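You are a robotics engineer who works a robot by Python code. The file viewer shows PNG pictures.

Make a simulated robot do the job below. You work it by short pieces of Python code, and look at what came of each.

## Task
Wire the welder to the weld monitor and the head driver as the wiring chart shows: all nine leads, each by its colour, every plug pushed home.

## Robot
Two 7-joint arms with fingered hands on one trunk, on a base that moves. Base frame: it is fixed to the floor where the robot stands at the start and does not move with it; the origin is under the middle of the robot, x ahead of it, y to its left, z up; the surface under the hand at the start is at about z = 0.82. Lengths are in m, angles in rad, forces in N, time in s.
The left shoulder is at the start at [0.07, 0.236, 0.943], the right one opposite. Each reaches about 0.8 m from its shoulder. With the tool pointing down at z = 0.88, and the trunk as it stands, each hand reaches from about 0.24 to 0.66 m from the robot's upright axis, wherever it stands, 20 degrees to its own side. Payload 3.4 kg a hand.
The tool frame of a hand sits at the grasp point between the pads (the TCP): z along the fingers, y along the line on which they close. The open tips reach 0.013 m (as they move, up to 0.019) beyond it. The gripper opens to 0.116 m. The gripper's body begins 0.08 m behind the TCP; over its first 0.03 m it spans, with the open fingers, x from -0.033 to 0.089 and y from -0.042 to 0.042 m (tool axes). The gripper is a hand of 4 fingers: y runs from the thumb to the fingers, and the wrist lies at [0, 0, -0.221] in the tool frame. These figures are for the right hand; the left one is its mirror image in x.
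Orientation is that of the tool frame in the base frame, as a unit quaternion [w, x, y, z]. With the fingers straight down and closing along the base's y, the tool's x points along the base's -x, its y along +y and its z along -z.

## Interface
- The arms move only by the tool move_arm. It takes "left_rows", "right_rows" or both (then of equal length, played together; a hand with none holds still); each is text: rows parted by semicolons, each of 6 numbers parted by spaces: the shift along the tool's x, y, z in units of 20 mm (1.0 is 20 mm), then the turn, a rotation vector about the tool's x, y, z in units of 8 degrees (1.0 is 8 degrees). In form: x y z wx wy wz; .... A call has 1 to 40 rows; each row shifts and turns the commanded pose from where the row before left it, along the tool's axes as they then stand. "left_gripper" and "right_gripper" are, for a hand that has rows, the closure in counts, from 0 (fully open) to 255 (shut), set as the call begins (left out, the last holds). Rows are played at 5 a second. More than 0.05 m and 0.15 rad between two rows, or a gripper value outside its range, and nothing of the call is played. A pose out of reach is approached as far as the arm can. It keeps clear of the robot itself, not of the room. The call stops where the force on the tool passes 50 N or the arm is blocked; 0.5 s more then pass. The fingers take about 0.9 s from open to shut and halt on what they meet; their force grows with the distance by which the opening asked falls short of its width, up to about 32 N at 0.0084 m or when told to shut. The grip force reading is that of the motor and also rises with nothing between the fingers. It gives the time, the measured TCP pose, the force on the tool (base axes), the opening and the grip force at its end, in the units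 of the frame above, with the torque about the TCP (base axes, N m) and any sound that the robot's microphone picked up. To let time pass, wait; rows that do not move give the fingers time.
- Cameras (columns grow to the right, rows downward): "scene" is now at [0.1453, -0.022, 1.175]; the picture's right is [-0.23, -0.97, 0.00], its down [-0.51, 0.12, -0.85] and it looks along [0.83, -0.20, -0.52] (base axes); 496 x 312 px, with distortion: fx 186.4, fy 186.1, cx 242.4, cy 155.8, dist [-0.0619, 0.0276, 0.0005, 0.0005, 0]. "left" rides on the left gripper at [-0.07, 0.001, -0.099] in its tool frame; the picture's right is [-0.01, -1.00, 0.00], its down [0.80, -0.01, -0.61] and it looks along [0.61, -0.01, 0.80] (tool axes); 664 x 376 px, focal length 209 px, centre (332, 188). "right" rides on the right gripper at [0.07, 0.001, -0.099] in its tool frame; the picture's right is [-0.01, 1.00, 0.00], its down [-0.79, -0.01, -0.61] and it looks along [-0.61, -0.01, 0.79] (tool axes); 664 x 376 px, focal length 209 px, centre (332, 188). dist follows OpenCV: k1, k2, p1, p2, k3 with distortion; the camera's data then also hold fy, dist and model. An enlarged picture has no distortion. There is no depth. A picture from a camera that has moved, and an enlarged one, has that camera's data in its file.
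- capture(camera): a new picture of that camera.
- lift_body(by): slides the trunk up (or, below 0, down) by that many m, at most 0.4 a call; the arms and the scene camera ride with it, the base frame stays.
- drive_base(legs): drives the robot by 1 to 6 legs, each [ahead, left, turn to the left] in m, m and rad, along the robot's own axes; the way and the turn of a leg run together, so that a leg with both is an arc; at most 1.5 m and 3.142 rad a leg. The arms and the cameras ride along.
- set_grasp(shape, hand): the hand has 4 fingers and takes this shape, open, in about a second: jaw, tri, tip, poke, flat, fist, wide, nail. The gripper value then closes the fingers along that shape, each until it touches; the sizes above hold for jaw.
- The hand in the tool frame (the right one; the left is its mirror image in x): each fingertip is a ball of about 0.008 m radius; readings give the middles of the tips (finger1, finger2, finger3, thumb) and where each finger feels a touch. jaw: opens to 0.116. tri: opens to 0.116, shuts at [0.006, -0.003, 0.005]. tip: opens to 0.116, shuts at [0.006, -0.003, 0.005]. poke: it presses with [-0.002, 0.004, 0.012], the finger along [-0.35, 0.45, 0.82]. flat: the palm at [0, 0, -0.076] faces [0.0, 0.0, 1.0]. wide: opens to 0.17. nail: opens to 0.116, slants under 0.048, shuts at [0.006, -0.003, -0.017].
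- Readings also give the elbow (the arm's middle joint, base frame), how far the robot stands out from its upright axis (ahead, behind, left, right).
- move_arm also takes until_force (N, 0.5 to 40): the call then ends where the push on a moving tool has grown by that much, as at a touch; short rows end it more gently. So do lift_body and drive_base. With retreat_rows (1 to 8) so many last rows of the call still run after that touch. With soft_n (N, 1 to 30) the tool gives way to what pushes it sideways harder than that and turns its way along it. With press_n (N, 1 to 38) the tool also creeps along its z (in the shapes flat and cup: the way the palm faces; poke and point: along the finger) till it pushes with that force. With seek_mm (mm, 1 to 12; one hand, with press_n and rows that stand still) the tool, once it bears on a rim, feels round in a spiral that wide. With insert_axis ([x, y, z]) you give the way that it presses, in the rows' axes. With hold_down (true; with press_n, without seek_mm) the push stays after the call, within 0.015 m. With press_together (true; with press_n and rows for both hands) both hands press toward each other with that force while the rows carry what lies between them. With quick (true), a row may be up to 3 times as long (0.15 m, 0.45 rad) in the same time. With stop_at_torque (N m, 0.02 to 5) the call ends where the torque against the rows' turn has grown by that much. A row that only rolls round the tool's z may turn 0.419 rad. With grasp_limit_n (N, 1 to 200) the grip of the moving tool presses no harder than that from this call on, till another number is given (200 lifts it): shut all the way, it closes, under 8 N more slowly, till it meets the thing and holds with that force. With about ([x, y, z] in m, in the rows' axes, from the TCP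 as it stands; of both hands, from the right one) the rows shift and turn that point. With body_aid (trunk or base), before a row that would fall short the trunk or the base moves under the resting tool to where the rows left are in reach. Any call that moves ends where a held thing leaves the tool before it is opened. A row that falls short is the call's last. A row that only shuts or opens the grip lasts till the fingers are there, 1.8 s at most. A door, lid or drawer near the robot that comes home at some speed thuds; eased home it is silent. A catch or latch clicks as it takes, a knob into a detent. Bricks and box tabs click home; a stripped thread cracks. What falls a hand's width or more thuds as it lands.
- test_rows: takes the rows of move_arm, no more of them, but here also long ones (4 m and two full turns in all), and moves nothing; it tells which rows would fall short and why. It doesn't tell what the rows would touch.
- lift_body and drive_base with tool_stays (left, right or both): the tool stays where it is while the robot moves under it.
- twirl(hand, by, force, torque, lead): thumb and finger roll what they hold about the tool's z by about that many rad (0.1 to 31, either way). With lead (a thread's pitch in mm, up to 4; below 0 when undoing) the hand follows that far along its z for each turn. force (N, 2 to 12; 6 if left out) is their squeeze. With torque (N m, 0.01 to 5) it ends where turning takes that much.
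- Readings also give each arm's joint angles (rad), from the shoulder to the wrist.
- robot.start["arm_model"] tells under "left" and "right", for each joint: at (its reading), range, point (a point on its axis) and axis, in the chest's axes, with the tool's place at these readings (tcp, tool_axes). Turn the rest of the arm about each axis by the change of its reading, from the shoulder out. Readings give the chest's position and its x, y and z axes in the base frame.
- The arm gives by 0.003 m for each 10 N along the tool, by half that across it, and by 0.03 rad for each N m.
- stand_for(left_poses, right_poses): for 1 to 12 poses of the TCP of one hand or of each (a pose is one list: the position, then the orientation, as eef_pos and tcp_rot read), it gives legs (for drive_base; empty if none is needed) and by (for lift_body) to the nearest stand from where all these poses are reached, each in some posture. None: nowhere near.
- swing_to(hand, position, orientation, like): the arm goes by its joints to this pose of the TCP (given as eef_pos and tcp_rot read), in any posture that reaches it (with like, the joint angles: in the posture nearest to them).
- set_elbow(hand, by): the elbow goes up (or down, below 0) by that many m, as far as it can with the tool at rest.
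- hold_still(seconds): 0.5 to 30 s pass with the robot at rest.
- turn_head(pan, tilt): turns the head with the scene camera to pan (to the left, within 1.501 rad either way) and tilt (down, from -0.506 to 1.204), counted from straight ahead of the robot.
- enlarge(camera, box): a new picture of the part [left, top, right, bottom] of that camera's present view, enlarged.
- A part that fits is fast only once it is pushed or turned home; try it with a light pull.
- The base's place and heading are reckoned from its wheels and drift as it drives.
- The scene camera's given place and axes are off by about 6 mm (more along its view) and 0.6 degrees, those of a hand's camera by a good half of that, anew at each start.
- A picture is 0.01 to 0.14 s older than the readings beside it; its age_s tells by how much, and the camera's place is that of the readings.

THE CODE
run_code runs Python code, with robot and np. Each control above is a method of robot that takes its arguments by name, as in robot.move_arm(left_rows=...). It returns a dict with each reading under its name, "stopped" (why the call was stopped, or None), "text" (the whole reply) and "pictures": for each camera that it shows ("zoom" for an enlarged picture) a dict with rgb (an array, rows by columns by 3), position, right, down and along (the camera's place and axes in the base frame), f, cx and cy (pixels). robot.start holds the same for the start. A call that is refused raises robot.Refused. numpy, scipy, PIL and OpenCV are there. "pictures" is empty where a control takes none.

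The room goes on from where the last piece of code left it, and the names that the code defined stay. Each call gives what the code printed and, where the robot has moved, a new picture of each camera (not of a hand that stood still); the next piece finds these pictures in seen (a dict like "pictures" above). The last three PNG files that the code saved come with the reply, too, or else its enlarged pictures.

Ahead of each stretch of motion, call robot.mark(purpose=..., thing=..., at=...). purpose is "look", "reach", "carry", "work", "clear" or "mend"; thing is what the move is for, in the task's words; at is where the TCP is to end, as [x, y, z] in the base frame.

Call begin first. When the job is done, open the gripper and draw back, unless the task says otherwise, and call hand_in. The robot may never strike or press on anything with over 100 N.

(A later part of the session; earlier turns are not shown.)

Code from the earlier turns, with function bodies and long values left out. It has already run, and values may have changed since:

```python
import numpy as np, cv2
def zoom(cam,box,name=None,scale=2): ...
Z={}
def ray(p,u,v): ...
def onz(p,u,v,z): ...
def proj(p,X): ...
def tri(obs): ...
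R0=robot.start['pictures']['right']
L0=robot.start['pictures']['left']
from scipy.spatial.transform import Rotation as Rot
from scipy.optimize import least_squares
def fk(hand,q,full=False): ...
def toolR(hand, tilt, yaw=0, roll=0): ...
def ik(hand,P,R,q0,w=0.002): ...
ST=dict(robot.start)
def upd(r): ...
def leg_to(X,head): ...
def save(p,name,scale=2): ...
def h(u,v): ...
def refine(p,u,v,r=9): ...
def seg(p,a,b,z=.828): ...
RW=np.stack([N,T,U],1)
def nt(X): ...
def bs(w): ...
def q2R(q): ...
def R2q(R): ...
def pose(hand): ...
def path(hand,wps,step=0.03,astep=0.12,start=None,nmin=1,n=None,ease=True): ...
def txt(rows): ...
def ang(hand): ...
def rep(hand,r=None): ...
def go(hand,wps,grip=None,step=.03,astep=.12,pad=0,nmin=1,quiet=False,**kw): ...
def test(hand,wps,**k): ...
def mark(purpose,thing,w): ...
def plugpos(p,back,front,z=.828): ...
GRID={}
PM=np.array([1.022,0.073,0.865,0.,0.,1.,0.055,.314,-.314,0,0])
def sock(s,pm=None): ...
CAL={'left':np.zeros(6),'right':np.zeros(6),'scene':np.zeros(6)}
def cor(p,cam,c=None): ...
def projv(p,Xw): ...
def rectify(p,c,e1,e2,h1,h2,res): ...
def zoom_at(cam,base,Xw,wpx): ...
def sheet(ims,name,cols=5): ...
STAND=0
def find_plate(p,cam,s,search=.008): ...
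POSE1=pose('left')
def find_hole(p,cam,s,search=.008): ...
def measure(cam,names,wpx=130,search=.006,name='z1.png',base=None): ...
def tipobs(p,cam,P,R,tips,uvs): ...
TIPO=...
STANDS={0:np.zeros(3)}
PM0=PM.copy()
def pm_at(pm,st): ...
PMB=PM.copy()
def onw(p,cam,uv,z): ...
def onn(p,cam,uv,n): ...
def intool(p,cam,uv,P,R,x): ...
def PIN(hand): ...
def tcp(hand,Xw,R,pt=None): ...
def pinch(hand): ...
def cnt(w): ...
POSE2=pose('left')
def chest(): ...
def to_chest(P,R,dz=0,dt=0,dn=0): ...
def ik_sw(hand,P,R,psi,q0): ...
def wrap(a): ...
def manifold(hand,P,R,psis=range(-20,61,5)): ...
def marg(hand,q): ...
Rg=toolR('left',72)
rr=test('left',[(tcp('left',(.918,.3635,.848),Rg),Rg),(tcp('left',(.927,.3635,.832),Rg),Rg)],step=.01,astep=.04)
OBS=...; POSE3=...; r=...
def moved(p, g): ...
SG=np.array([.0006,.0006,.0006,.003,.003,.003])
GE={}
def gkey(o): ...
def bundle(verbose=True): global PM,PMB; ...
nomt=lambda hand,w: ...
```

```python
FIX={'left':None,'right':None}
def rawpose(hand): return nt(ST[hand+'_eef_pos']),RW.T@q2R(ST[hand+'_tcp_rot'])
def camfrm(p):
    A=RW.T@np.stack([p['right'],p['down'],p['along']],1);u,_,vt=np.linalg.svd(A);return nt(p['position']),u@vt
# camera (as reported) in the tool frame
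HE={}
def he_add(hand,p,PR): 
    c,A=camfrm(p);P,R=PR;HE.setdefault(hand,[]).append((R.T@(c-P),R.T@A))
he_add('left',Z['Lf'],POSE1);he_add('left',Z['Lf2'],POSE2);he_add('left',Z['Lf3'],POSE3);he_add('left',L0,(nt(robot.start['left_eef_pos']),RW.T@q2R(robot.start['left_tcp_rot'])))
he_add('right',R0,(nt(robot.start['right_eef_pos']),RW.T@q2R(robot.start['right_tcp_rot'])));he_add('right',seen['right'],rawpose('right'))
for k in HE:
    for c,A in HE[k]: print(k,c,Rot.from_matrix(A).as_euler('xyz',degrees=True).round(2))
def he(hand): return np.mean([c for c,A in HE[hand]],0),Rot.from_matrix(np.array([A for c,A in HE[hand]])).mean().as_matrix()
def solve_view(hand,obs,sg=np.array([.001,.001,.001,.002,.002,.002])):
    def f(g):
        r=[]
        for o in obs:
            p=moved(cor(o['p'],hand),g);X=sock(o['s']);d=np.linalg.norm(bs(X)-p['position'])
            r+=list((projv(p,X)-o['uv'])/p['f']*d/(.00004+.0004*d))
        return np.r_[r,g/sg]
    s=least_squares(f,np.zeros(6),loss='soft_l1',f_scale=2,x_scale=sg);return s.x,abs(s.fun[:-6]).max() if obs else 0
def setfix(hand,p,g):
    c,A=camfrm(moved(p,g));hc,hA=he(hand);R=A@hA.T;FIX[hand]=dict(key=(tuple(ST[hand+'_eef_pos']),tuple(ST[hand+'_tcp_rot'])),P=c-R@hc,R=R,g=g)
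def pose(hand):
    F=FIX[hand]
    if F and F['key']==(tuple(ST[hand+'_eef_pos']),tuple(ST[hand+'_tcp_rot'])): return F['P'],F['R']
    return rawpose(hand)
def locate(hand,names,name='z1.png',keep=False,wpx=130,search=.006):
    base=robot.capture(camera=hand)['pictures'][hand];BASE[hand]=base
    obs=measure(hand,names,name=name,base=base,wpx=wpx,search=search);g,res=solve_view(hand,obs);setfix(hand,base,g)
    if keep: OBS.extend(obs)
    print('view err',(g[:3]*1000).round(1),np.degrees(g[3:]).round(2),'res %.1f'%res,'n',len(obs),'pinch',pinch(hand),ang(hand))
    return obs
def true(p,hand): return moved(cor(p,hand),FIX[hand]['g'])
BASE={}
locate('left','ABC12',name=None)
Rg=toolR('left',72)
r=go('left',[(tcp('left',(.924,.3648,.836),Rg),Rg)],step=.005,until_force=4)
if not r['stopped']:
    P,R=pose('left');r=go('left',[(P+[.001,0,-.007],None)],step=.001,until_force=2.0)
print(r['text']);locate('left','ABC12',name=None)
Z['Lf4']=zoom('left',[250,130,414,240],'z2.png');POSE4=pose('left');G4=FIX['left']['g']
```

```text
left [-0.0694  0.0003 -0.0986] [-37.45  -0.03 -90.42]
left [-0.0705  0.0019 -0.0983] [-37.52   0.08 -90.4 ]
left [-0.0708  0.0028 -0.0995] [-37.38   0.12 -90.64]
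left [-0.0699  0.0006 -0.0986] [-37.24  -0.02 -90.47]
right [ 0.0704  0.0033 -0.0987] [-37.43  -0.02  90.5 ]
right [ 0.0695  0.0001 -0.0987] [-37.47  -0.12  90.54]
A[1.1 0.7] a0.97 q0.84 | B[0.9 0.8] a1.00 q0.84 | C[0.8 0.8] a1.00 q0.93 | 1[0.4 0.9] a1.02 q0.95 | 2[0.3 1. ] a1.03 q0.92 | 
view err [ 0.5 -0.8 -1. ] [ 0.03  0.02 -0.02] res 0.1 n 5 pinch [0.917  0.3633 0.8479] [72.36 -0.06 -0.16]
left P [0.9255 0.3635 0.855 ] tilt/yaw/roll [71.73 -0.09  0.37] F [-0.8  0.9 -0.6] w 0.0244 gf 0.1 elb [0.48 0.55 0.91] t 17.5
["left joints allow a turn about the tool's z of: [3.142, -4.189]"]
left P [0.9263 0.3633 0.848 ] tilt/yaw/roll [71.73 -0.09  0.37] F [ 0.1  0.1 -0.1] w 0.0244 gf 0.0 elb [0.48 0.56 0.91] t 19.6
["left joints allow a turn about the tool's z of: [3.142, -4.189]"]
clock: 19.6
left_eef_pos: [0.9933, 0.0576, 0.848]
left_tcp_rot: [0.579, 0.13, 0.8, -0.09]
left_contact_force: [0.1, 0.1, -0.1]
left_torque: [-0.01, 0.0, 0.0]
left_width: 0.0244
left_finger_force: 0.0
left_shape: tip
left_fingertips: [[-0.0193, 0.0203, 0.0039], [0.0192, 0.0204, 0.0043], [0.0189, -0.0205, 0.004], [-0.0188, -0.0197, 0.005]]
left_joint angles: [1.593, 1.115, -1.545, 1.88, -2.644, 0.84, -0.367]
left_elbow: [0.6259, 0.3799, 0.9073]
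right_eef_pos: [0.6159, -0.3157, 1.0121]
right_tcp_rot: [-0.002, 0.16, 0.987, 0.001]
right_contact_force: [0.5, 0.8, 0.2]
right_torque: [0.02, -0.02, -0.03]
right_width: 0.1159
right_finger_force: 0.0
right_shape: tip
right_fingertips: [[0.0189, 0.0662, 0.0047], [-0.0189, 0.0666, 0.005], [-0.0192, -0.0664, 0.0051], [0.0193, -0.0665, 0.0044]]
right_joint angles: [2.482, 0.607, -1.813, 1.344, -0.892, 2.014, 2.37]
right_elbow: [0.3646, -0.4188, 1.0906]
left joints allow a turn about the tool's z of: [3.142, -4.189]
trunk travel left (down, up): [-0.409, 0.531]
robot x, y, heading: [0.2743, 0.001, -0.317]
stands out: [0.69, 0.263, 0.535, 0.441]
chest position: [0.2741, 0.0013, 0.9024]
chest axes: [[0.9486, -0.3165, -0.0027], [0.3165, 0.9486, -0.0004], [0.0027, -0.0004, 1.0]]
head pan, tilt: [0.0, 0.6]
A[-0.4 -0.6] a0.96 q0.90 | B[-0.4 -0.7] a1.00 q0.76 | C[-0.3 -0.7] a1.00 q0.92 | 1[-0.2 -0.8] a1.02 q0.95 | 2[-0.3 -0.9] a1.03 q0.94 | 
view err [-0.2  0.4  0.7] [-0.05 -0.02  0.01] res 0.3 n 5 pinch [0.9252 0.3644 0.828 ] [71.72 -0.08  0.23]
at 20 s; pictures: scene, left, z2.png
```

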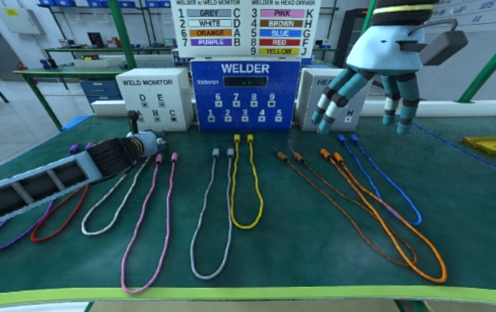

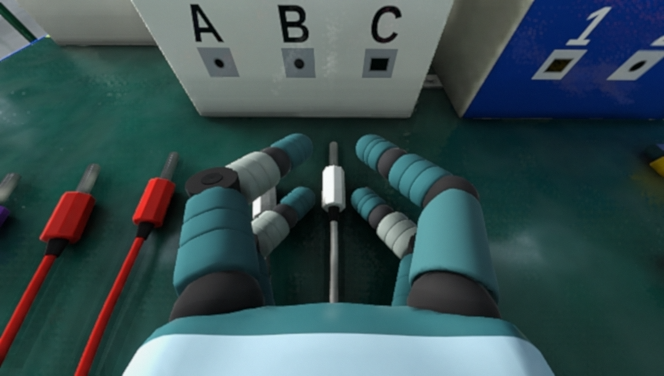

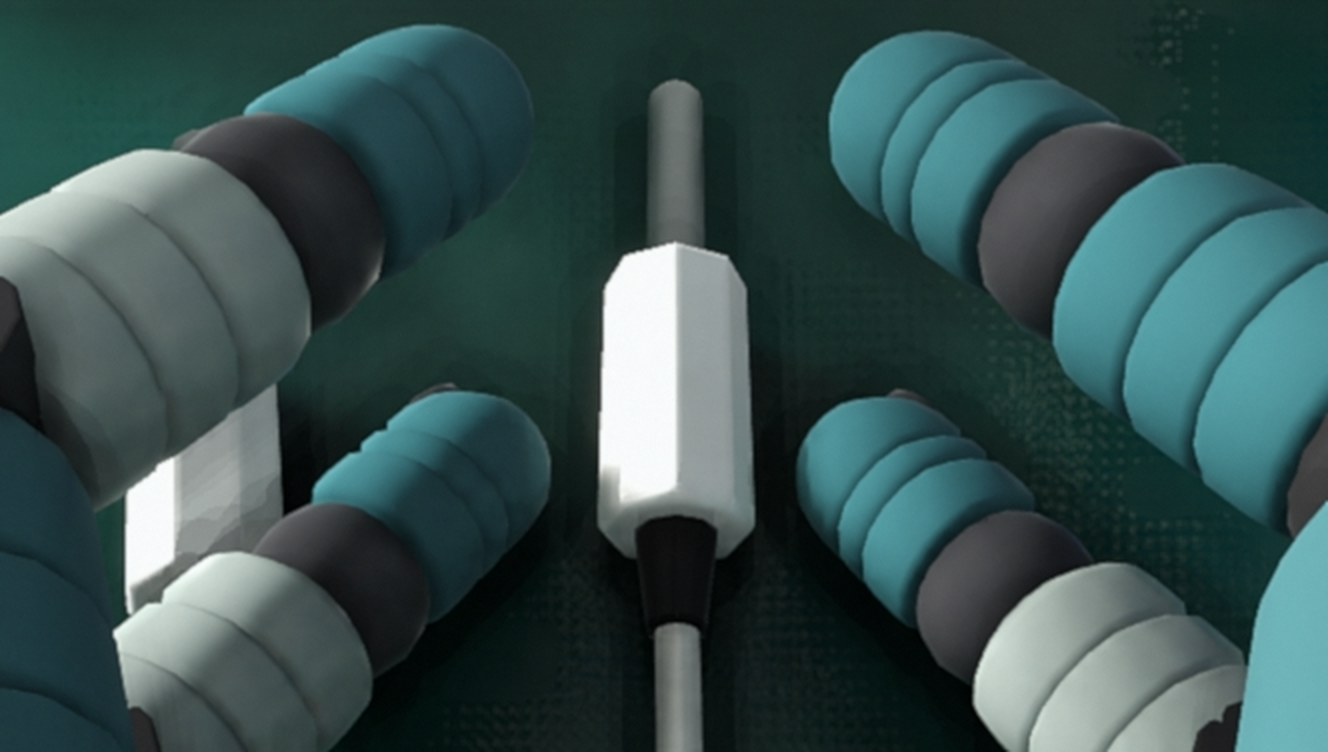

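```python
HEN={'left':(np.array([-.07,.001,-.099]),he('left')[1]),'right':(np.array([.07,.001,-.099]),he('right')[1])}
def he(hand): return HEN[hand]
def toolcam(p,hand):
    # the picture's camera placed in the tool frame (bench axes stand for tool axes)
    c,A=he(hand);q={k:v for k,v in p.items()};q['position']=RW@c;q['right'],q['down'],q['along']=(RW@A).T;return q
def tipobs(p,hand,tips,uvs): return [dict(cam=hand,p={a:v for a,v in toolcam(p,hand).items() if a!='rgb'},X=t,uv=np.array(h(*uv))) for t,uv in zip(tips,uvs)]
def circ(p,c0,r0,a0,a1,scale=2):
    im=cv2.GaussianBlur(p['rgb'].astype(np.float32),(0,0),.7);c=np.array(h(*c0));r=r0/2
    for it in range(3):
        pts=[]
        for a in np.radians(np.linspace(a0,a1,40)):
            rr=r+np.arange(-7,7.01,.25);d=np.array([np.cos(a),-np.sin(a)]);xy=(c+rr[:,None]*d).astype(np.float32)
            v=cv2.remap(im,xy[None,:,0],xy[None,:,1],cv2.INTER_LINEAR)[0];gd=np.linalg.norm(v[4:]-v[:-4],axis=1);pts.append(c+rr[2+gd.argmax()]*d)
        pts=np.array(pts);s=least_squares(lambda x:np.linalg.norm(pts-x[:2],axis=1)-x[2],[*c,r],loss='soft_l1',f_scale=.3);c,r=s.x[:2],s.x[2]
    return (c+.5)*2-.5,r*2
cs=[circ(Z['Lf4'],(440,120),95,-50,100),circ(Z['Lf4'],(476,467),75,-50,90),circ(Z['Lf4'],(873,472),75,90,230),circ(Z['Lf4'],(925,126),95,80,230)]
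print(cs)
for t in nomt('left',.0244): print(t,(projv(cor(toolcam(Z['Lf4'],'left'),'left'),t)+.5)*2-.5, 2*Z['Lf4']['f']*.008/np.linalg.norm(t-he('left')[0]))
views=[moved(cor(Z['Lf2'],'left'),GE[('left',12.4)]),moved(cor(Z['Lf3'],'left'),GE[('left',16.3)]),moved(cor(Z['Lf4'],'left'),G4),moved(cor(Z['Lf'],'left'),GE[('left',11.0)])]
for uv in ([(651,286),(664,301),(677,243),(638,241)],[(648,497),(665,516),(678,497),(640,392)]):
    X,e=tri([(p,*h(*u)) for p,u in zip(views,uv)]);print(nt(X),e)
for z in (.826,.828,.83): print(z,np.linalg.norm(nt(onz(views[2],*h(599,520),z))-nt(onz(views[2],*h(755,525),z))),nt(onz(views[2],*h(599,520),z)))
```

```text
[(array([436.2122, 121.5322]), np.float64(97.24283544952806)), (array([469.8412, 472.1915]), np.float64(81.00714990483408)), (array([875.9329, 477.0389]), np.float64(80.94384794116802)), (array([928.245 , 130.6767]), np.float64(100.5174854055334))]
[-0.019   0.0202  0.005 ] [436.8087 123.2385] 97.42082727526143
[0.019  0.0202 0.005 ] [470.8095 477.0282] 82.75314055064207
[ 0.019  -0.0202  0.005 ] [884.0015 480.2346] 82.57870724521707
[-0.019  -0.0202  0.005 ] [932.0291 127.7325] 97.13657611314953
[0.9494 0.3649 0.8354] [array([ 0.2, -0.3]), array([0.2, 0.4]), array([-0.2, -0.2]), array([-0.2,  0. ])]
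[0.9214 0.3647 0.8323] [array([ 1.1, -2.1]), array([0.3, 3.3]), array([ 0.8, -1.7]), array([-1.3,  0.4])]
0.826 0.015224417247827235 [0.922  0.3724 0.826 ]
0.828 0.014975362240844546 [0.9209 0.3723 0.828 ]
0.83 0.014726307233861983 [0.9198 0.3722 0.83  ]
at 20 s; pictures: none, as the robot has not moved
```

```python
def tipuv(p,hand,w,init=None):
    out=[]
    for t in nomt(hand,w):
        c=(projv(cor(toolcam(p,hand),hand),t)+.5)*2-.5;rr=2*p['f']*.008/np.linalg.norm(t-he(hand)[0])
        left=c[0]<(p['cx']+.5)*2
        out.append(circ(p,c,rr,*((-50,95) if left else (85,230)))[0])
    return out
TIPO=tipobs(Z['Lf4'],'left',nomt('left',.0244),[c for c,r_ in cs])
P,R=pose('left')
r=go('left',[(P+[.001,.0003,.0002],None)],grip=239,pad=3)
print(ST['left_fingertips']);locate('left','ABC12',name=None)
Z['Lf5']=zoom('left',[250,130,414,240],'z2.png');POSE5=pose('left');G5=FIX['left']['g']
```

```text
left P [0.9275 0.365  0.8481] tilt/yaw/roll [71.75 -0.16  0.28] F [ 0.6 -0.1  0.1] w 0.011 gf 14.3 elb [0.48 0.55 0.91] t 21.0
['left_mean force: [0.38, -0.06, 0.17]', 'left_touch: [-, [0.0194, 0.0076, 0.0038], [0.0204, -0.0071, 0.0043], -]', 'right_mean force: [-0.08, 0.13, 0.23]', "left joints allow a turn about the tool's z of: [3.142, -4.189]"]
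[[-0.0189, 0.0045, 0.0013], [0.0187, 0.0122, 0.0041], [0.0194, -0.0123, 0.0037], [-0.0189, -0.0059, 0.0008]]
A[ 0.  -0.5] a0.97 q0.91 | B[-0.1 -0.5] a1.00 q0.77 | C[-0.1 -0.5] a1.00 q0.92 | 1[ 0.4 -0.4] a1.01 q0.96 | 2[ 0.9 -0.4] a1.02 q0.94 | 
view err [-0.1  0.6  0.5] [-0.06 -0.02 -0.16] res 0.5 n 5 pinch [0.9264 0.3651 0.8284] [71.71 -0.06  0.25]
at 21 s; pictures: scene, left, z2.png
```

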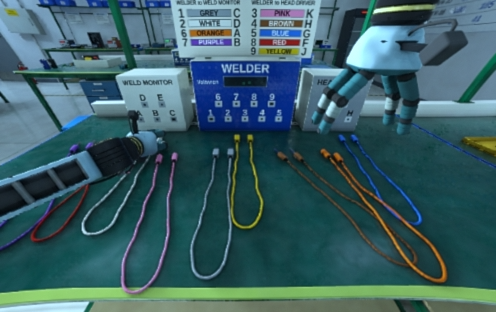

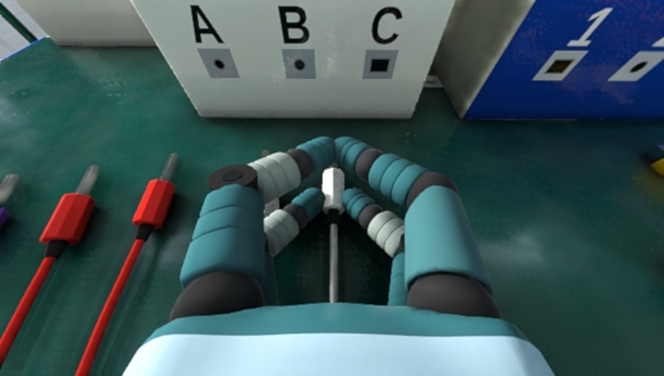

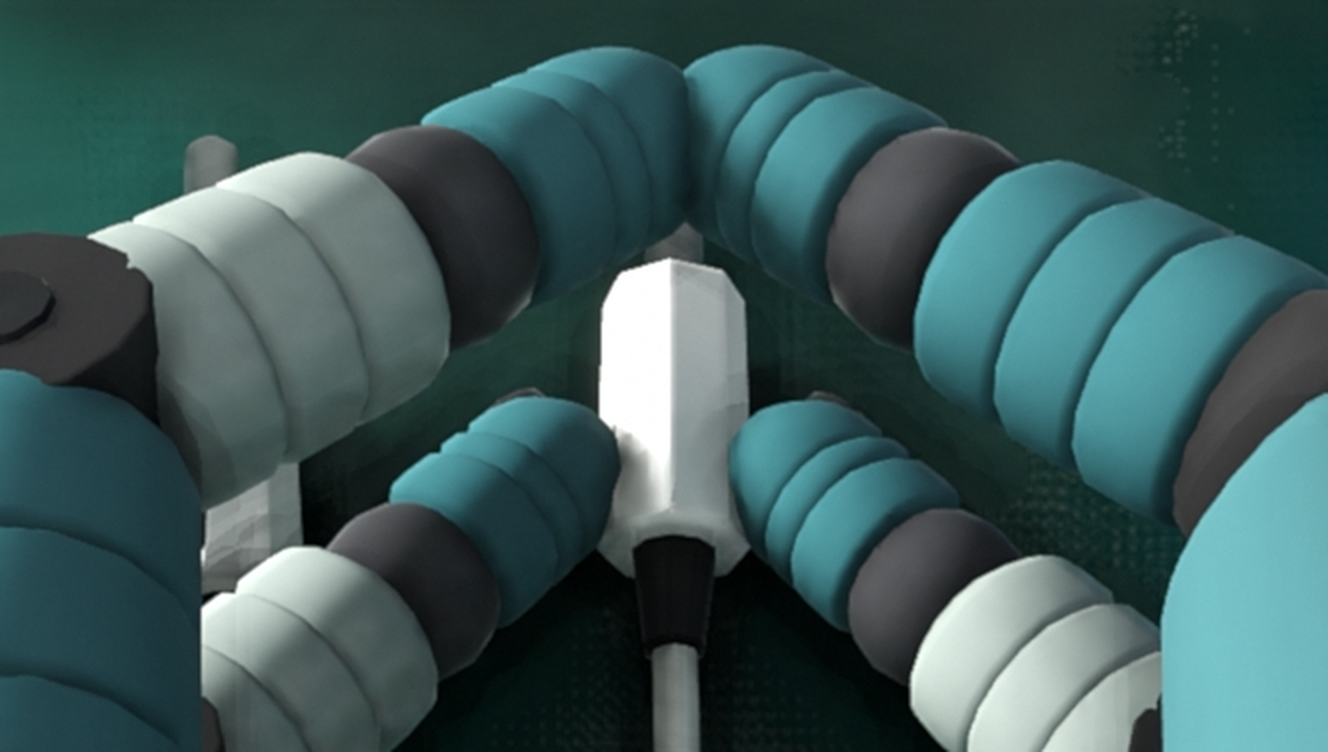

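```python
DIM={'jack':dict(r=.0075,L=.030,pr=.003,pl=.030,b0=.004,b1=.0027,bl=.010),
     'bar':dict(r=.008,L=.030,pr=.00275,pl=.009,b0=.004,b1=.0027,bl=.010),
     'usb':dict(hw=.008,hh=.007,L=.030,pw=.006,ph=.004,pl=.012,b0=.004,b1=.0027,bl=.010)}
# plug frame: origin at the middle of the body's front face, x along the pin, z up
def model_pts(kind,D,cam,roll=0):
    P=[];Tn=[];W=[];tag=[]
    def line(a,b,n,w,tg,m=.12):
        for u in np.linspace(m,1-m,n): P.append(a+(b-a)*u);Tn.append((b-a)/np.linalg.norm(b-a));W.append(w);tag.append(tg)
    def prism(V,x0,x1,tg,back=True,inner=.0):
        k=len(V);vis=[]
        for i in range(k):
            a,b=V[i],V[(i+1)%k];nn=np.array([b[1]-a[1],a[0]-b[0]]);vis.append((cam[1:]-a)@nn>0)
        bk=cam[0]<x0;fr=cam[0]>x1
        for i in range(k):
            a,b=V[i],V[(i+1)%k]
            if vis[i]!=vis[i-1]: line(np.r_[x0,a],np.r_[x1,a],14,1,tg,.06)
            elif vis[i] and inner: line(np.r_[x0,a],np.r_[x1,a],6,inner,tg+'i')
            ne=max(3,int(np.linalg.norm(b-a)/.0013))
            if vis[i]!=fr: line(np.r_[x1,a],np.r_[x1,b],ne,1,tg+'f',.18)
            if back and vis[i]!=bk: line(np.r_[x0,a],np.r_[x0,b],ne,1,tg+'b',.18)
    def cone(x0,x1,r0,r1,tg,n=8):
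        d=np.linalg.norm(cam[1:]);a0=np.arctan2(cam[2],cam[1]);da=np.arccos(min(1,(r0+r1)/2/d))
        for a in (a0+da,a0-da):
            e=np.array([np.cos(a),np.sin(a)]);line(np.r_[x0,r0*e],np.r_[x1,r1*e],n,1,tg)
        return a0
    def arc(x,r_,a0,a1,n,tg,w=1):
        for a in np.linspace(a0,a1,n): P.append(np.array([x,r_*np.cos(a),r_*np.sin(a)]));Tn.append(np.array([0,-np.sin(a),np.cos(a)]));W.append(w);tag.append(tg)
    L=D['L']
    if kind=='usb':
        prism(np.array([[1,-1],[1,1],[-1,1],[-1,-1]])*[D['hw'],D['hh']],-L,0,'body')
        prism(np.array([[1,-1],[1,1],[-1,1],[-1,-1]])*[D['pw'],D['ph']],0.004,D['pl'],'pin',back=False)
    else:
        a=roll+np.arange(8)*np.pi/4;prism(D['r']*np.stack([np.cos(a),np.sin(a)],1),-L,0,'body',inner=.35)
        a0=cone(.007 if kind=='jack' else .005,D['pl']-.002,D['pr'],D['pr'],'pin',8 if kind=='jack' else 2)
        arc(D['pl'],D['pr']*.6,a0-.6,a0+.6,3,'tip')
    a0=cone(-L-D['bl'],-L-.001,D['b1'],D['b0'],'boot',5)
    if cam[0]<-L: arc(-L,D['b0'],a0-1,a0+1,7,'bootb')
    return np.array(P),np.array(Tn),np.array(W),np.array(tag)
def finger_caps(hand):
    caps=[]
    for t in np.array(ST[hand+'_fingertips']):
        sg=np.sign(t[1]);x=np.sign(t[0])*.019;y=abs(t[1]);tp=np.array([x,t[1],t[2]])
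        j2=np.array([x,sg*(y+.0135-(y-.005)*.25),t[2]-.0135-(y-.005)*.13]);kn=np.array([x,sg*(.038+.5*y),-.035]);b=np.array([x,sg*.028,-.079])
        caps+=[(tp,j2,.0092),(j2,kn,.0115),(kn,b,.015)]
    return caps
def occluded(Xt,c,caps):
    occ=np.zeros(len(Xt),bool);d=Xt-c;ln=np.linalg.norm(d,axis=1);d=d/ln[:,None]
    for a,b,r_ in caps:
        for u in np.linspace(0,1,7):
            q=a+(b-a)*u-c;s=np.minimum(d@q,ln);occ|=np.linalg.norm(q-d*s[:,None],axis=1)<r_
    return occ
def plugR(yaw,pitch,roll=0): return Rot.from_euler('ZYX',[yaw,-pitch,roll]).as_matrix()
def edge_match(im,p,X,Tn,rng):
    uv=projv(p,X);t=projv(p,X+Tn*1e-4)-uv;t/=np.linalg.norm(t,axis=1)[:,None];nr=np.stack([-t[:,1],t[:,0]],1)
    s=np.arange(-rng-1,rng+1.01,.25);acc=0
    for o in (-1.5,0,1.5):
        xy=(uv[:,None]+s[None,:,None]*nr[:,None]+o*t[:,None]).astype(np.float32);acc=acc+cv2.remap(im,xy[...,0],xy[...,1],cv2.INTER_LINEAR)/3
    gd=np.linalg.norm(acc[:,8:]-acc[:,:-8],axis=2);s=s[4:-4]
    k=(np.minimum(gd,70)*(1-.45*(s/rng)**2)+.08*gd).argmax(1);st=gd[np.arange(len(k)),k]
    off=np.zeros(len(k))
    for i in range(len(k)):
        lo,hi=max(0,k[i]-8),min(len(s),k[i]+9);w=np.clip(gd[i,lo:hi]-.6*gd[i,lo:hi].max(),0,None);off[i]=(w*s[lo:hi]).sum()/max(w.sum(),1e-6)
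    H,W_=im.shape[:2];ins=(uv[:,0]>3)&(uv[:,0]<W_-3)&(uv[:,1]>3)&(uv[:,1]<H-3)
    return uv+off[:,None]*nr,nr,st*ins
def fit_plug(views,kind,x0,prior,D=None,free=(),rngs=(.0016,.001,.0006,.0004),name='z2.png',skip=()):
    # views: (true picture, (P,R,caps) or None); x0: front centre(3), yaw, pitch, roll; prior(x) -> residuals
    D=dict(D or DIM[kind]);x=np.r_[x0,[D[k] for k in free]];xs=x.copy()
    ims=[cv2.GaussianBlur(p['rgb'].astype(np.float32),(0,0),.6) for p,_ in views]
    def dd(x): q=dict(D);q.update({k:v for k,v in zip(free,x[6:])});return q
    def geo(x,cam):
        R=plugR(x[3],x[4],x[5] if kind=='usb' else 0);Pm,Tm,W,tg=model_pts(kind,dd(x),cam,x[5]);return x[:3]+Pm@R.T,Tm@R.T,W,tg
    for rg in rngs:
        M=[];xr=x.copy()
        for (p,occ),im in zip(views,ims):
            R=plugR(x[3],x[4],x[5] if kind=='usb' else 0);c=nt(p['position']);cam=R.T@(c-x[:3]);dep=(bs(x[:3])-p['position'])@p['along'];k=p['f']/dep
            X,Tn,W,tg=geo(x,cam);tgt,nr,st=edge_match(im,p,X,Tn,max(2,rg*k))
            ok=(st>7)&~np.isin(tg,skip)
            if occ is not None: ok&=~occluded((X-occ[0])@occ[1],occ[1].T@(c-occ[0]),occ[2])
            M.append((p,cam,tgt,nr,W*ok*np.clip(st/30,.3,1),k,X,Tn))
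        def f(x,det=False):
            r=[]
            for p,cam,tgt,nr,W,k,X0,T0 in M:
                X=geo(x,cam)[0]
                if len(X)!=len(tgt):
                    X=geo(np.r_[x[:5],xr[5],xr[6:]],cam)[0]
                r.append(((projv(p,X)-tgt)*nr).sum(1)/k*W/.00015)
            if det: return r
            return np.r_[np.concatenate(r),prior(x[:6]),(x[6:]-xs[6:])/.001]
        x=least_squares(f,x,loss='cauchy',f_scale=max(1,rg/.0005),x_scale=np.r_[.001,.001,.001,.02,.02,.1,[.001]*len(free)],max_nfev=15).x
    vs=[];rs=f(x,True);inl=0;tot=0
    for (p,cam,tgt,nr,W,k,X0,T0),r_ in zip(M,rs):
        X=geo(x,cam)[0];uv=(projv(p,X)+.5)*2-.5;v=cv2.resize(p['rgb'],None,fx=2,fy=2,interpolation=cv2.INTER_CUBIC)
        for i,(u_,w) in enumerate(zip(uv,W)):
            good=w>0 and abs(r_[i])/w<1.6;inl+=good;tot+=w>0
            cv2.circle(v,(int(round(u_[0])),int(round(u_[1]))),2,(0,255,0) if good else (255,0,0) if w>0 else (120,120,255),-1)
        c=uv.mean(0);hw=max(230,int((np.ptp(uv[:,0]))/2+60));l=int(np.clip(c[0]-hw,0,max(0,v.shape[1]-2*hw)));vs.append(v[:,l:l+2*hw])
    if name: sheet(vs,name,4)
    return x,dd(x),(int(inl),int(tot)),vs
caps24=None
_sv=ST['left_fingertips'];ST['left_fingertips']=nomt('left',.0244).tolist();caps24=finger_caps('left');ST['left_fingertips']=_sv
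def posefrom(p,hand):
    c,A=camfrm(p);cc=CAL[hand];A0=A@Rot.from_rotvec(cc[3:]).as_matrix().T;c0=c-A0@cc[:3];hc,hA=he(hand);R=A0@hA.T;return c0-R@hc,R
V=[(p,(*posefrom(p,'left'),caps24)) for p in views[:3]]
x,D,inl,_=fit_plug(V,'jack',np.array([.9494,.3649,.8279,0,0,0]),lambda x:np.array([x[4]/.02]),free=('r','L','pr','pl','b0','b1'))
print(x[:3],np.degrees(x[3:6]),{k:round(v*1000,2) for k,v in D.items()},inl)
```

```text
[0.9501 0.365  0.8275] [0.0385 2.8281 0.1979] {'r': np.float64(7.66), 'L': np.float64(29.44), 'pr': np.float64(3.04), 'pl': np.float64(28.42), 'b0': np.float64(3.76), 'b1': np.float64(3.1), 'bl': 10.0} (283, 307)
at 21 s; pictures: z2.png
```

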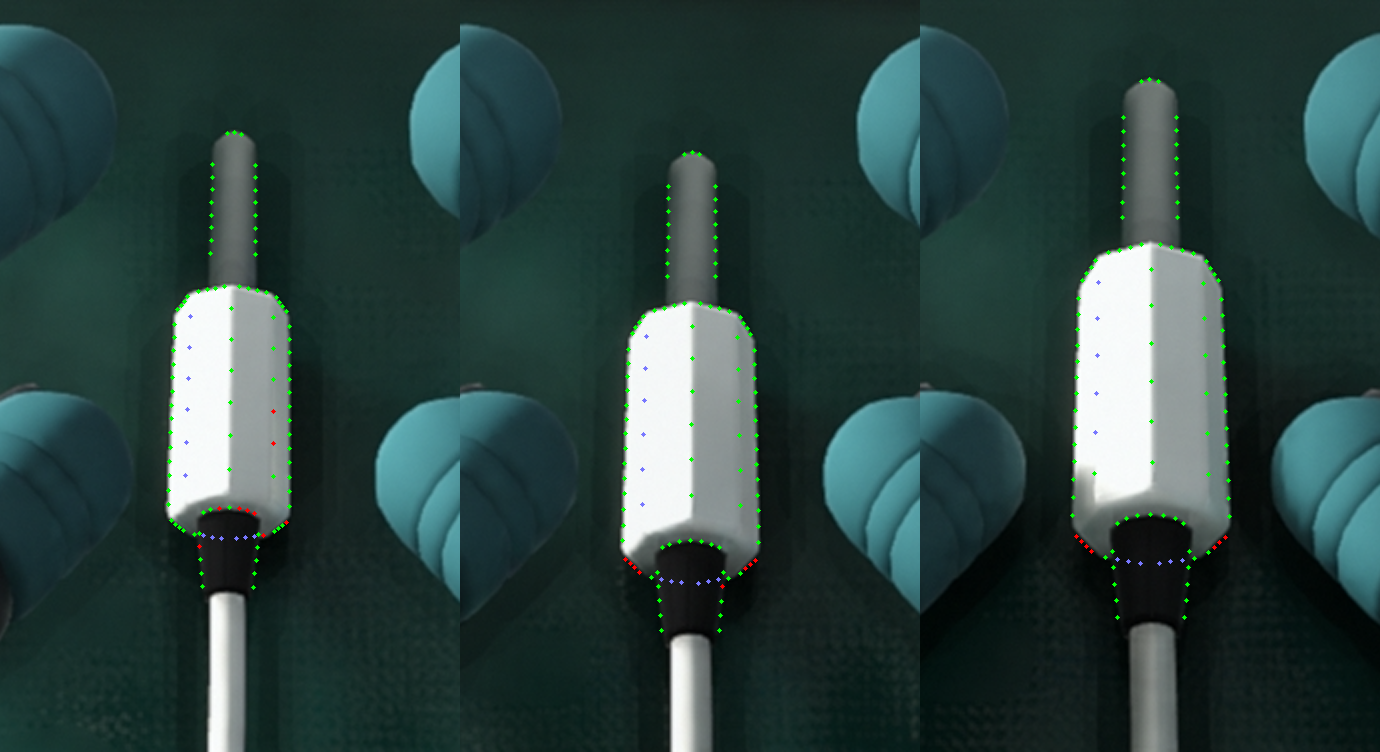

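```python
def model_pts(kind,D,cam,roll=0):
    P=[];Tn=[];W=[];tag=[]
    def line(a,b,n,w,tg,m=.12):
        t=(b-a)/np.linalg.norm(b-a)
        for u in np.linspace(m,1-m,n): P.append(a+(b-a)*u);Tn.append(t);W.append(w);tag.append(tg)
    def prism(V,x0,x1,tg,back=None,inner=.0,ne=4):
        k=len(V);vis=[]
        for i in range(k):
            a,b=V[i],V[(i+1)%k];nn=np.array([b[1]-a[1],a[0]-b[0]]);vis.append((cam[1:]-a)@nn>0)
        bk=cam[0]<-D['L'];fr=cam[0]>0.0
        for i in range(k):
            a,b=V[i],V[(i+1)%k]
            if vis[i]!=vis[i-1]: line(np.r_[x0,a],np.r_[x1,a],14 if tg=='body' else 4,1,tg,.06)
            elif vis[i] and inner: line(np.r_[x0,a],np.r_[x1,a],6,inner,tg+'i')
            if vis[i]!=fr: line(np.r_[x1,a],np.r_[x1,b],ne,1,tg+'f',.18)
            if back is not None and vis[i]!=bk: line(np.r_[back,a],np.r_[back,b],ne,.6,tg+'b',.18)
    def cone(x0,x1,r0,r1,tg,n=8):
        d=np.linalg.norm(cam[1:]);a0=np.arctan2(cam[2],cam[1]);da=np.arccos(min(1,(r0+r1)/2/d))
        for a in (a0+da,a0-da):
            e=np.array([np.cos(a),np.sin(a)]);line(np.r_[x0,r0*e],np.r_[x1,r1*e],n,1,tg)
        return a0
    def arc(x,r_,a0,a1,n,tg,w=1):
        for a in np.linspace(a0,a1,n): P.append(np.array([x,r_*np.cos(a),r_*np.sin(a)]));Tn.append(np.array([0,-np.sin(a),np.cos(a)]));W.append(w);tag.append(tg)
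    L=D['L']
    if kind=='usb':
        prism(np.array([[1,-1],[1,1],[-1,1],[-1,-1]])*[D['hw'],D['hh']],-D['Ls']+.001,0,'body',back=-D['Ls'],ne=9)
        prism(np.array([[1,-1],[1,1],[-1,1],[-1,-1]])*[D['pw'],D['ph']],0.005,D['pl'],'pin',ne=7)
    else:
        a=roll+np.arange(8)*np.pi/4;prism(D['r']*np.stack([np.cos(a),np.sin(a)],1),-D['Ls'],0,'body',back=-D['Ls'],inner=.35)
        a0=cone(.007 if kind=='jack' else .005,D['pl']-.002,D['pr'],D['pr'],'pin',8 if kind=='jack' else 2)
        arc(D['pl'],D['pr']*.6,a0-.6,a0+.6,3,'tip')
    a0=cone(-L-D['bl'],-L-.001,D['b1'],D['b0'],'boot',5)
    if cam[0]<-L:
        arc(-L,D['b0'],a0-1,a0+1,7,'bootb');arc(-L-D['bl'],.002,a0-.6,a0+.6,4,'boote',.8)
    return np.array(P),np.array(Tn),np.array(W),np.array(tag)
for k in DIM: DIM[k]['Ls']=.029
DIM['jack'].update(r=.0076,pl=.029,b0=.0038,b1=.003)
x,D,inl,_=fit_plug(V,'jack',np.array([.9497,.3649,.8279,0,0,0]),lambda x:np.array([x[4]/.0005]),free=('r','L','Ls','pr','pl','b0','b1','bl'),name='z1.png')
print(x[:3],np.degrees(x[3:6]),{k:round(float(v)*1000,2) for k,v in D.items()},inl)
DIM['jack']=D;XT=x[:6].copy()
x2,_,inl,_=fit_plug(V,'jack',XT,lambda x:np.array([x[4]/.1]),name=None);print('free pitch',x2[:3],np.degrees(x2[3:6]),inl)
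HELD={}
def inhand(hand,kind=None,x0=None,name='z2.png',wpx=124,sg_axis=.0003,sg_pitch=.15):
    P,R=pose(hand);base=BASE[hand];H=HELD.get(hand)
    if x0 is None:
        kind=H['kind'];a=R@H['a'];u=R@H['u'];yaw=np.arctan2(a[1],a[0]);pit=np.arcsin(a[2]);R0_=plugR(yaw,pit)
        x0=np.r_[P+R@H['f'],yaw,pit,np.arctan2(-u@R0_[:,1],u@R0_[:,2])];piv=H['piv']
    else:
        a=plugR(x0[3],x0[4])[:,0];pp=pinch(hand);q=x0[:3]+a*((pp-x0[:3])@a);piv=R.T@(q-P)
    u,v=projv(cor(toolcam(base,hand),hand),PIN(hand)+[0,0,.008]);hp=wpx*376/664
    p=zoom(hand,[int(u-wpx/2),int(v-hp/2),int(u+wpx/2),int(v+hp/2)]);pt=true(p,hand);pv=P+R@piv
    def prior(x):
        Rp=plugR(x[3],x[4]);e=Rp.T@(pv-x[:3]);return np.array([e[1]/.001,e[2]/sg_axis,(x[4]-x0[4])/sg_pitch])
    x,_,inl,vs=fit_plug([(pt,(P,R,finger_caps(hand)))],kind,x0,prior,name=name,skip=('pin','tip','pinf') if kind=='jack' else ())
    Rp=plugR(x[3],x[4],x[5]);HELD[hand]=dict(kind=kind,f=R.T@(x[:3]-P),a=R.T@Rp[:,0],u=R.T@Rp[:,2],piv=piv,pic=p,vis=vs[0])
    tip=x[:3]+Rp[:,0]*DIM[kind]['pl']
    print('held: front',x[:3],'yaw/pitch/roll',np.degrees(x[3:6]).round(1),'pinch behind front %.1f'%(-(Rp.T@(pv-x[:3]))[0]*1000),'tip',tip,'tip in tool',(R.T@(tip-P)*1000).round(1),inl)
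    return x
inhand('left','jack',XT);
```

```text
[0.9498 0.365  0.8276] [0.0049 0.0007 0.1326] {'r': 7.64, 'L': 30.21, 'pr': 3.06, 'pl': 29.85, 'b0': 3.87, 'b1': 2.89, 'bl': 10.11, 'Ls': 29.36} (308, 319)
free pitch [0.9498 0.365  0.8276] [0.0048 0.0146 0.1303] (308, 319)
held: front [0.9487 0.3654 0.8274] yaw/pitch/roll [ 0.  -0.2 -3. ] pinch behind front 22.4 tip [0.9786 0.3654 0.8273] tip in tool [ 3.6  0.4 54.9] (62, 62)
at 21 s; pictures: z1.png, z2.png
```

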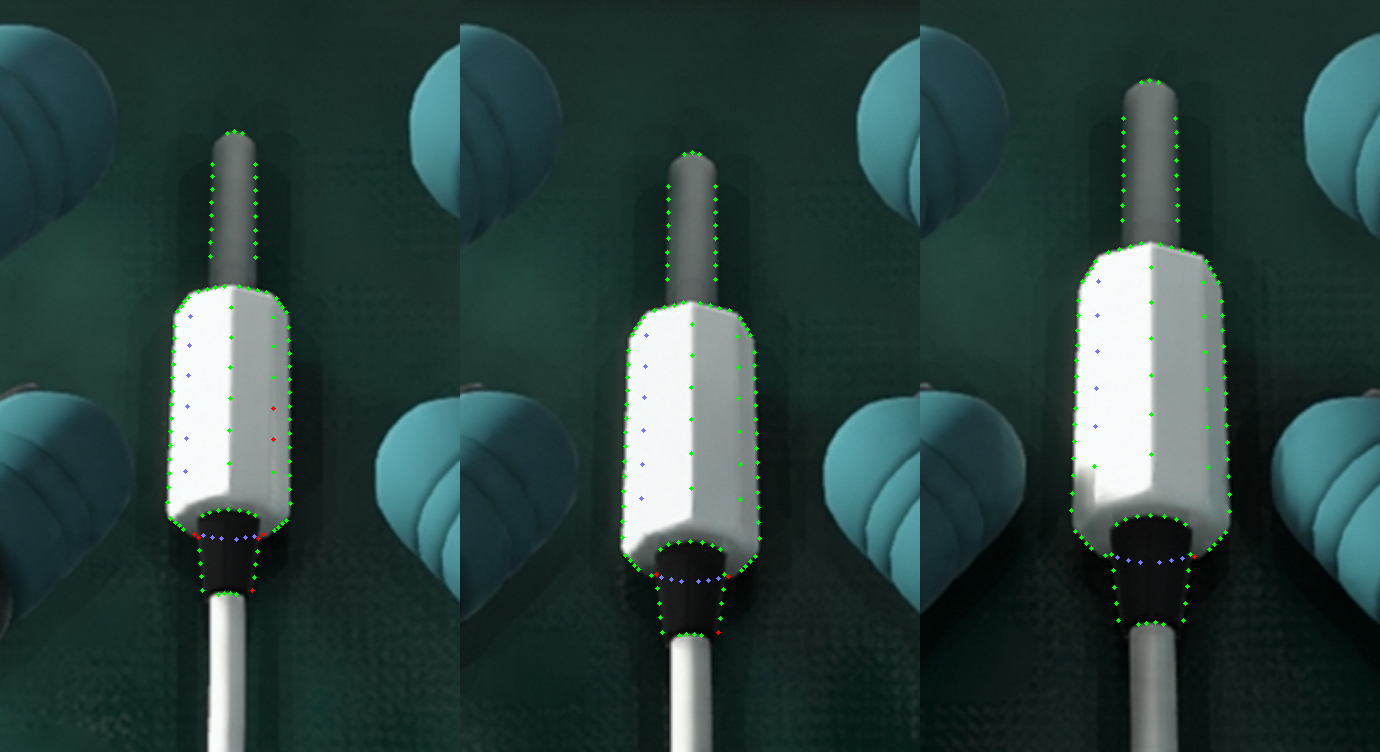

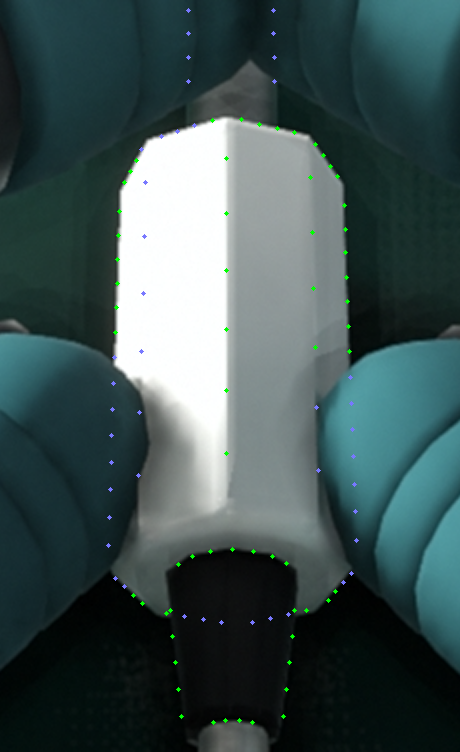

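```python
def tip_tool(hand): H=HELD[hand];return H['f']+H['a']*DIM[H['kind']]['pl']
def aimR(hand,roll=0,yaw=0,pitch=0):
    H=HELD[hand];a=H['a']
    if H['kind']=='usb': u=H['u']-a*(H['u']@a)
    else:
        y=np.array([0,1. if hand=='left' else -1.,0]);y=y*np.sign((toolR(hand,72)@y)[1]);u=np.cross(a,y)
    u=u/np.linalg.norm(u);M=np.stack([a,np.cross(u,a),u],1)
    return plugR(np.radians(yaw+PM[3]),np.radians(pitch),np.radians(roll))@M.T
def at_tip(hand,X,R): return np.asarray(X,float)-R@tip_tool(hand)
def tipnow(hand): P,R=pose(hand);return P+R@tip_tool(hand)
def near(s,k=8):
    X=sock(s);return ''.join(sorted([a for a in GRID if a!=s and a not in FULL],key=lambda a:np.linalg.norm(sock(a)-X))[:k])
FULL=set()
hand='left';s='2';Ri=aimR(hand);S=sock(s);t0=tipnow(hand)
wps=[(at_tip(hand,t0+[.006,-.004,.02],Ri),Ri,.012),(at_tip(hand,(.997,.27,.853),Ri),Ri),(at_tip(hand,(1.0,.17,.866),Ri),Ri),(at_tip(hand,S-[.010,0,0],Ri),Ri,.015)]
print(toolR('left',72).round(2),Ri.round(2))
rr=test(hand,wps,step=.025)
if 'every row' in rr['text']:
    mark('carry','white lead to welder socket 2',wps[-1][0])
    r=go(hand,wps,step=.025);print(ST['left_joint angles'])
    locate(hand,'1345678',keep=True);inhand(hand);print('tip - socket',(tipnow(hand)-sock(s))*1000)
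```

```text
[[-0.31  0.    0.95]
 [ 0.    1.    0.  ]
 [-0.95  0.   -0.31]] [[-0.31  0.    0.95]
 [ 0.    1.   -0.  ]
 [-0.95  0.   -0.31]]
13 rows: every row is in reach
left fingertips at the last pose, as now bent (base frame): [[0.96, -0.166, 0.909], [0.954, -0.156, 0.872], [0.947, -0.179, 0.872], [0.957, -0.176, 0.909]]
left P [0.9579 0.1358 0.8917] tilt/yaw/roll [72.14 -0.25 -0.17] F [ 0.2 -0.6 -0.1] w 0.0107 gf 12.2 elb [0.59 0.4  0.93] t 24.9
['left_touch: [-, [0.0194, 0.007, 0.0035], [0.0203, -0.0072, 0.0042], -]', "left joints allow a turn about the tool's z of: [3.491, -3.491]"]
[1.679, 0.393, -1.531, 1.518, -2.672, 1.187, -0.227]
1[-1.3  1.1] a0.99 q0.92 | 3[0.2 0.9] a0.99 q0.85 | 4[1.1 0.8] a0.99 q0.93 | 5[2.  0.7] a0.96 q0.94 | 6[-1.   0.3] a1.00 q0.92 | 7[-0.3  0.2] a1.01 q0.93 | 8[0.4 0. ] a1.01 q0.94 | 
view err [-1.6  1.   0.7] [-0.15  0.07 -0.06] res 0.5 n 7 pinch [0.9559 0.1364 0.8714] [72.12 -0.11 -0.21]
held: front [0.9787 0.1366 0.87  ] yaw/pitch/roll [-0.1  1.  -2.7] pinch behind front 22.8 tip [1.0085 0.1366 0.8705] tip in tool [ 3.7  0.3 55.3] (62, 67)
tip - socket [-10.2411   0.3796   0.0624]
at 25 s; pictures: scene, left, z1.png, z2.png
```

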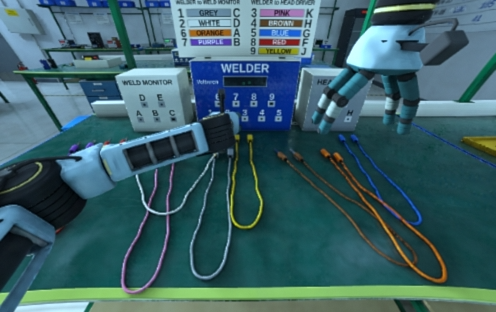

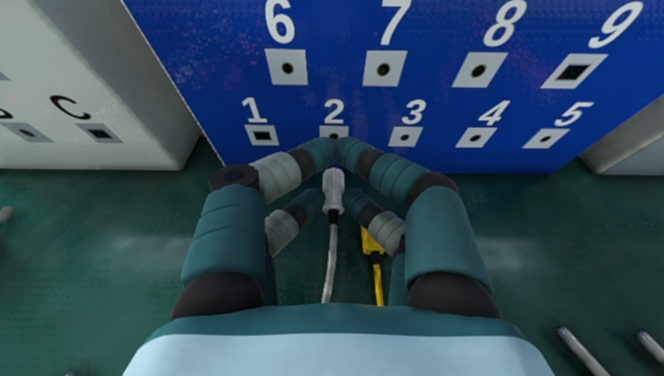

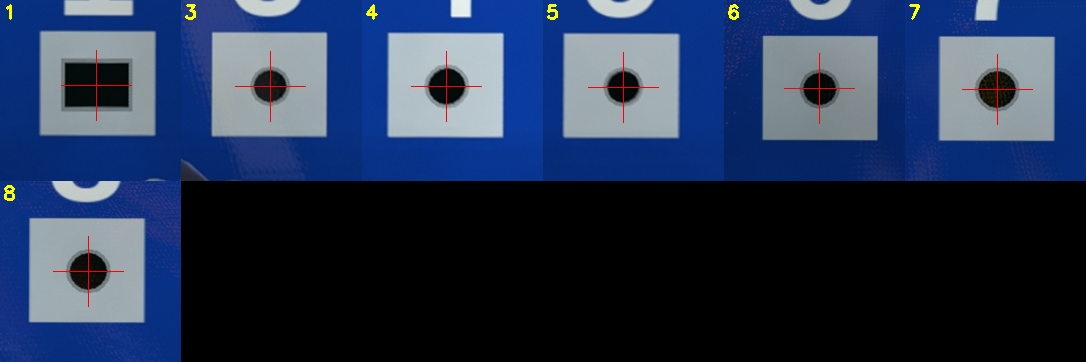

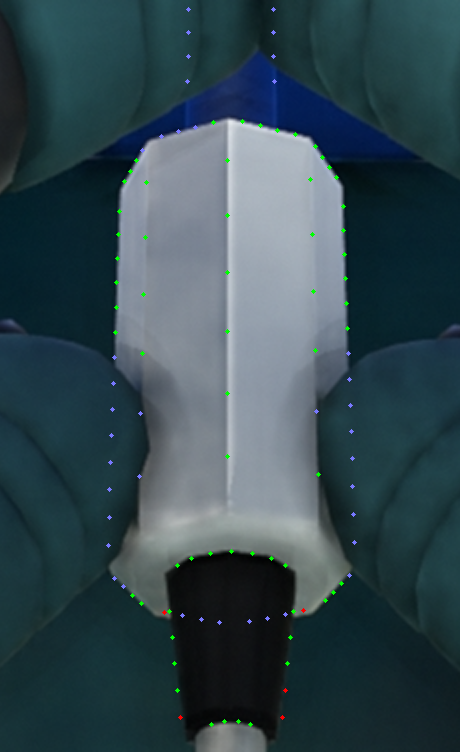

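```python
def push(hand,s,depth,force,step=.003,first=None,**kw):
    P,R=pose(hand);S=sock(s);t0=tipnow(hand);d=S-t0
    wps=[(P+[min(.004,max(d[0]-.004,.001)),d[1],d[2]],R),(P+d+[depth,0,0],R)] if d[0]>.002 else [(P+[d[0]+depth,0,0],R)]
    r=go(hand,wps,step=step,until_force=force,**kw)
    print('tip - socket (reading)',((tipnow(hand)-S)*1000).round(1),'torque',nt(ST[hand+'_torque']).round(2));return r
mark('work','white plug into welder socket 2',at_tip(hand,sock(s)+[.03,0,0],pose(hand)[1]))
r=push(hand,s,.031,5.0)
locate(hand,'1345678',name=None);inhand(hand);print('tip - socket',(tipnow(hand)-sock(s))*1000)
```

```text
left P [0.9883 0.1364 0.8903] tilt/yaw/roll [71.81 -0.17 -0.12] F [-0.6  0.6 -0.1] w 0.0107 gf 12.9 elb [0.6  0.38 0.93] t 28.1
STOPPED stopped in row 13 (left hand): the force on the tool changed by as much as was asked; the commanded pose now lies on the row's line, as far along as the tool got
['left_touch: [-, [0.019, 0.0071, 0.004], [0.0203, -0.0072, 0.0041], -]', "left joints allow a turn about the tool's z of: [3.316, -3.491]", "stopped in row 13 (left hand): the force on the tool changed by as much as was asked; the commanded pose now lies on the row's line, as far along as the tool got"]
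tip - socket (reading) [21.   0.3 -0.9] torque [-0.    0.01  0.  ]
1[2.3 2.6] a0.56 q0.25 BAD | 3[1.  0.9] a1.22 q0.11 BAD | 4[1.3 1.2] a1.00 q0.93 | 5[1.7 1.3] a0.98 q0.93 | 6[0.5 0.8] a1.00 q0.92 | 7[0.7 0.8] a1.02 q0.93 | 8[0.8 0.8] a1.04 q0.95 | 
view err [-0.1 -0.4 -0.5] [-0.03  0.1  -0.08] res 0.5 n 5 pinch [0.9856 0.1359 0.871 ] [71.79 -0.16 -0.25]
held: front [1.0081 0.1362 0.8694] yaw/pitch/roll [ 0.1  0.3 -2.6] pinch behind front 22.5 tip [1.0379 0.1362 0.8695] tip in tool [ 4.   0.4 55.2] (64, 69)
tip - socket [19.1895  0.0128 -0.9275]
at 28 s; pictures: scene, left, z2.png
```

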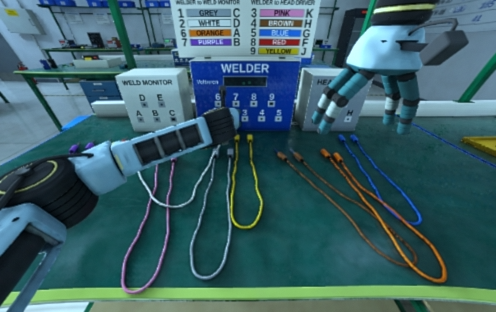

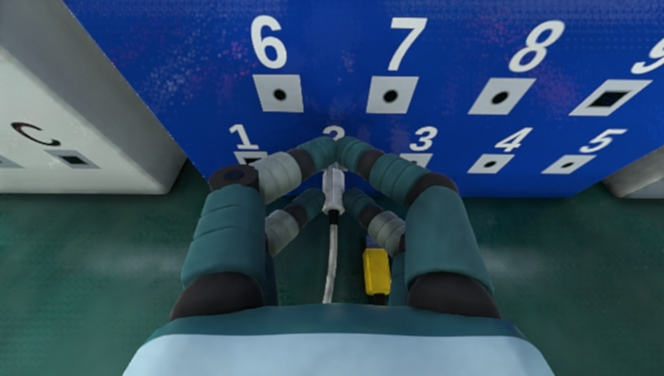

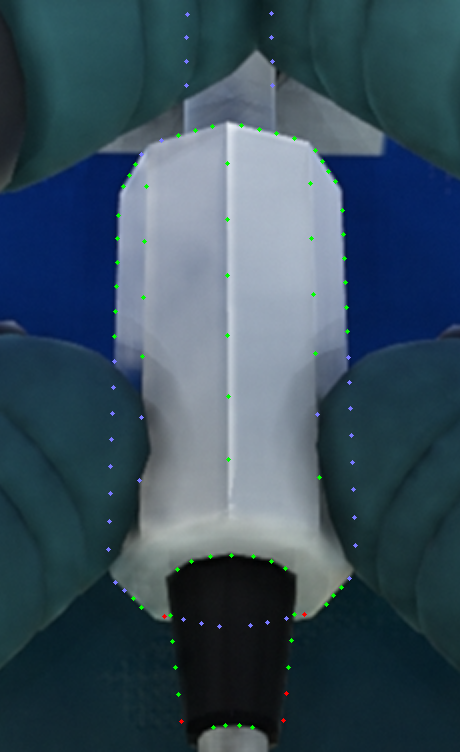

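```python
P,R=pose(hand)
r=go(hand,[(P+[.003,0,.0006],R),(P+[.0145,0,.0008],R)],step=.002,until_force=18,pad=0)
print(r['text'])
locate(hand,'45678',name=None);inhand(hand);print('tip - socket',(tipnow(hand)-sock(s))*1000)
```

```text
left P [0.998  0.136  0.8977] tilt/yaw/roll [71.96 -0.02 -0.07] F [-5.4  0.5  9.4] w 0.0102 gf 12.3 elb [0.6  0.37 0.93] t 30.5
['left_touch: [-, [0.0208, 0.0045, 0.0033], [0.0224, -0.005, 0.003], -]', "left joints allow a turn about the tool's z of: [3.316, -3.491]"]
clock: 30.5
left_eef_pos: [0.9909, -0.1808, 0.8977]
left_tcp_rot: [0.58, 0.127, 0.799, -0.093]
left_contact_force: [-5.0, 2.2, 9.4]
left_torque: [0.05, 0.18, 0.01]
left_width: 0.0102
left_finger_force: 12.3
left_shape: tip
left_fingertips: [[-0.0189, 0.0045, 0.0013], [0.0192, 0.0083, 0.0014], [0.0186, -0.008, 0.0017], [-0.0187, -0.006, 0.0014]]
left_touch: [-, [0.0208, 0.0045, 0.0033], [0.0224, -0.005, 0.003], -]
left_joint angles: [1.677, 0.295, -1.522, 1.269, -2.637, 1.058, -0.314]
left_elbow: [0.6813, 0.1684, 0.9337]
right_eef_pos: [0.6148, -0.3178, 1.0124]
right_tcp_rot: [-0.001, 0.161, 0.987, 0.0]
right_contact_force: [0.5, 1.0, 0.0]
right_torque: [-0.01, -0.01, 0.01]
right_width: 0.1159
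right_finger_force: 0.1
right_shape: tip
right_fingertips: [[0.0189, 0.0662, 0.0047], [-0.0189, 0.0666, 0.005], [-0.0192, -0.0664, 0.0051], [0.0193, -0.0665, 0.0044]]
right_joint angles: [2.48, 0.606, -1.815, 1.34, -0.894, 2.012, 2.368]
right_elbow: [0.3669, -0.4175, 1.0868]
left joints allow a turn about the tool's z of: [3.316, -3.491]
trunk travel left (down, up): [-0.408, 0.532]
robot x, y, heading: [0.2743, 0.001, -0.318]
stands out: [0.762, 0.263, 0.353, 0.441]
chest position: [0.2718, 0.0011, 0.9019]
chest axes: [[0.9486, -0.3165, -0.0002], [0.3165, 0.9486, 0.0006], [0.0, -0.0007, 1.0]]
head pan, tilt: [0.0, 0.6]
4[2.5 0.7] a0.99 q0.92 | 5[3.2 0.8] a0.97 q0.92 | 6[1.4 0. ] a0.98 q0.89 | 7[1.7 0.1] a1.00 q0.91 | 8[2.  0.1] a1.03 q0.94 | 
view err [-0.2 -1.3  0.4] [-0.05  0.09 -0.12] res 0.6 n 5 pinch [0.9968 0.1358 0.8772] [71.94 -0.16 -0.24]
held: front [1.0172 0.1337 0.8773] yaw/pitch/roll [ -3.8   2.6 -10.2] pinch behind front 20.5 tip [1.0469 0.1317 0.8786] tip in tool [ 2.1 -4.  52.2] (16, 30)
tip - socket [28.1779 -4.5417  8.1712]
at 31 s; pictures: scene, left, z2.png
```

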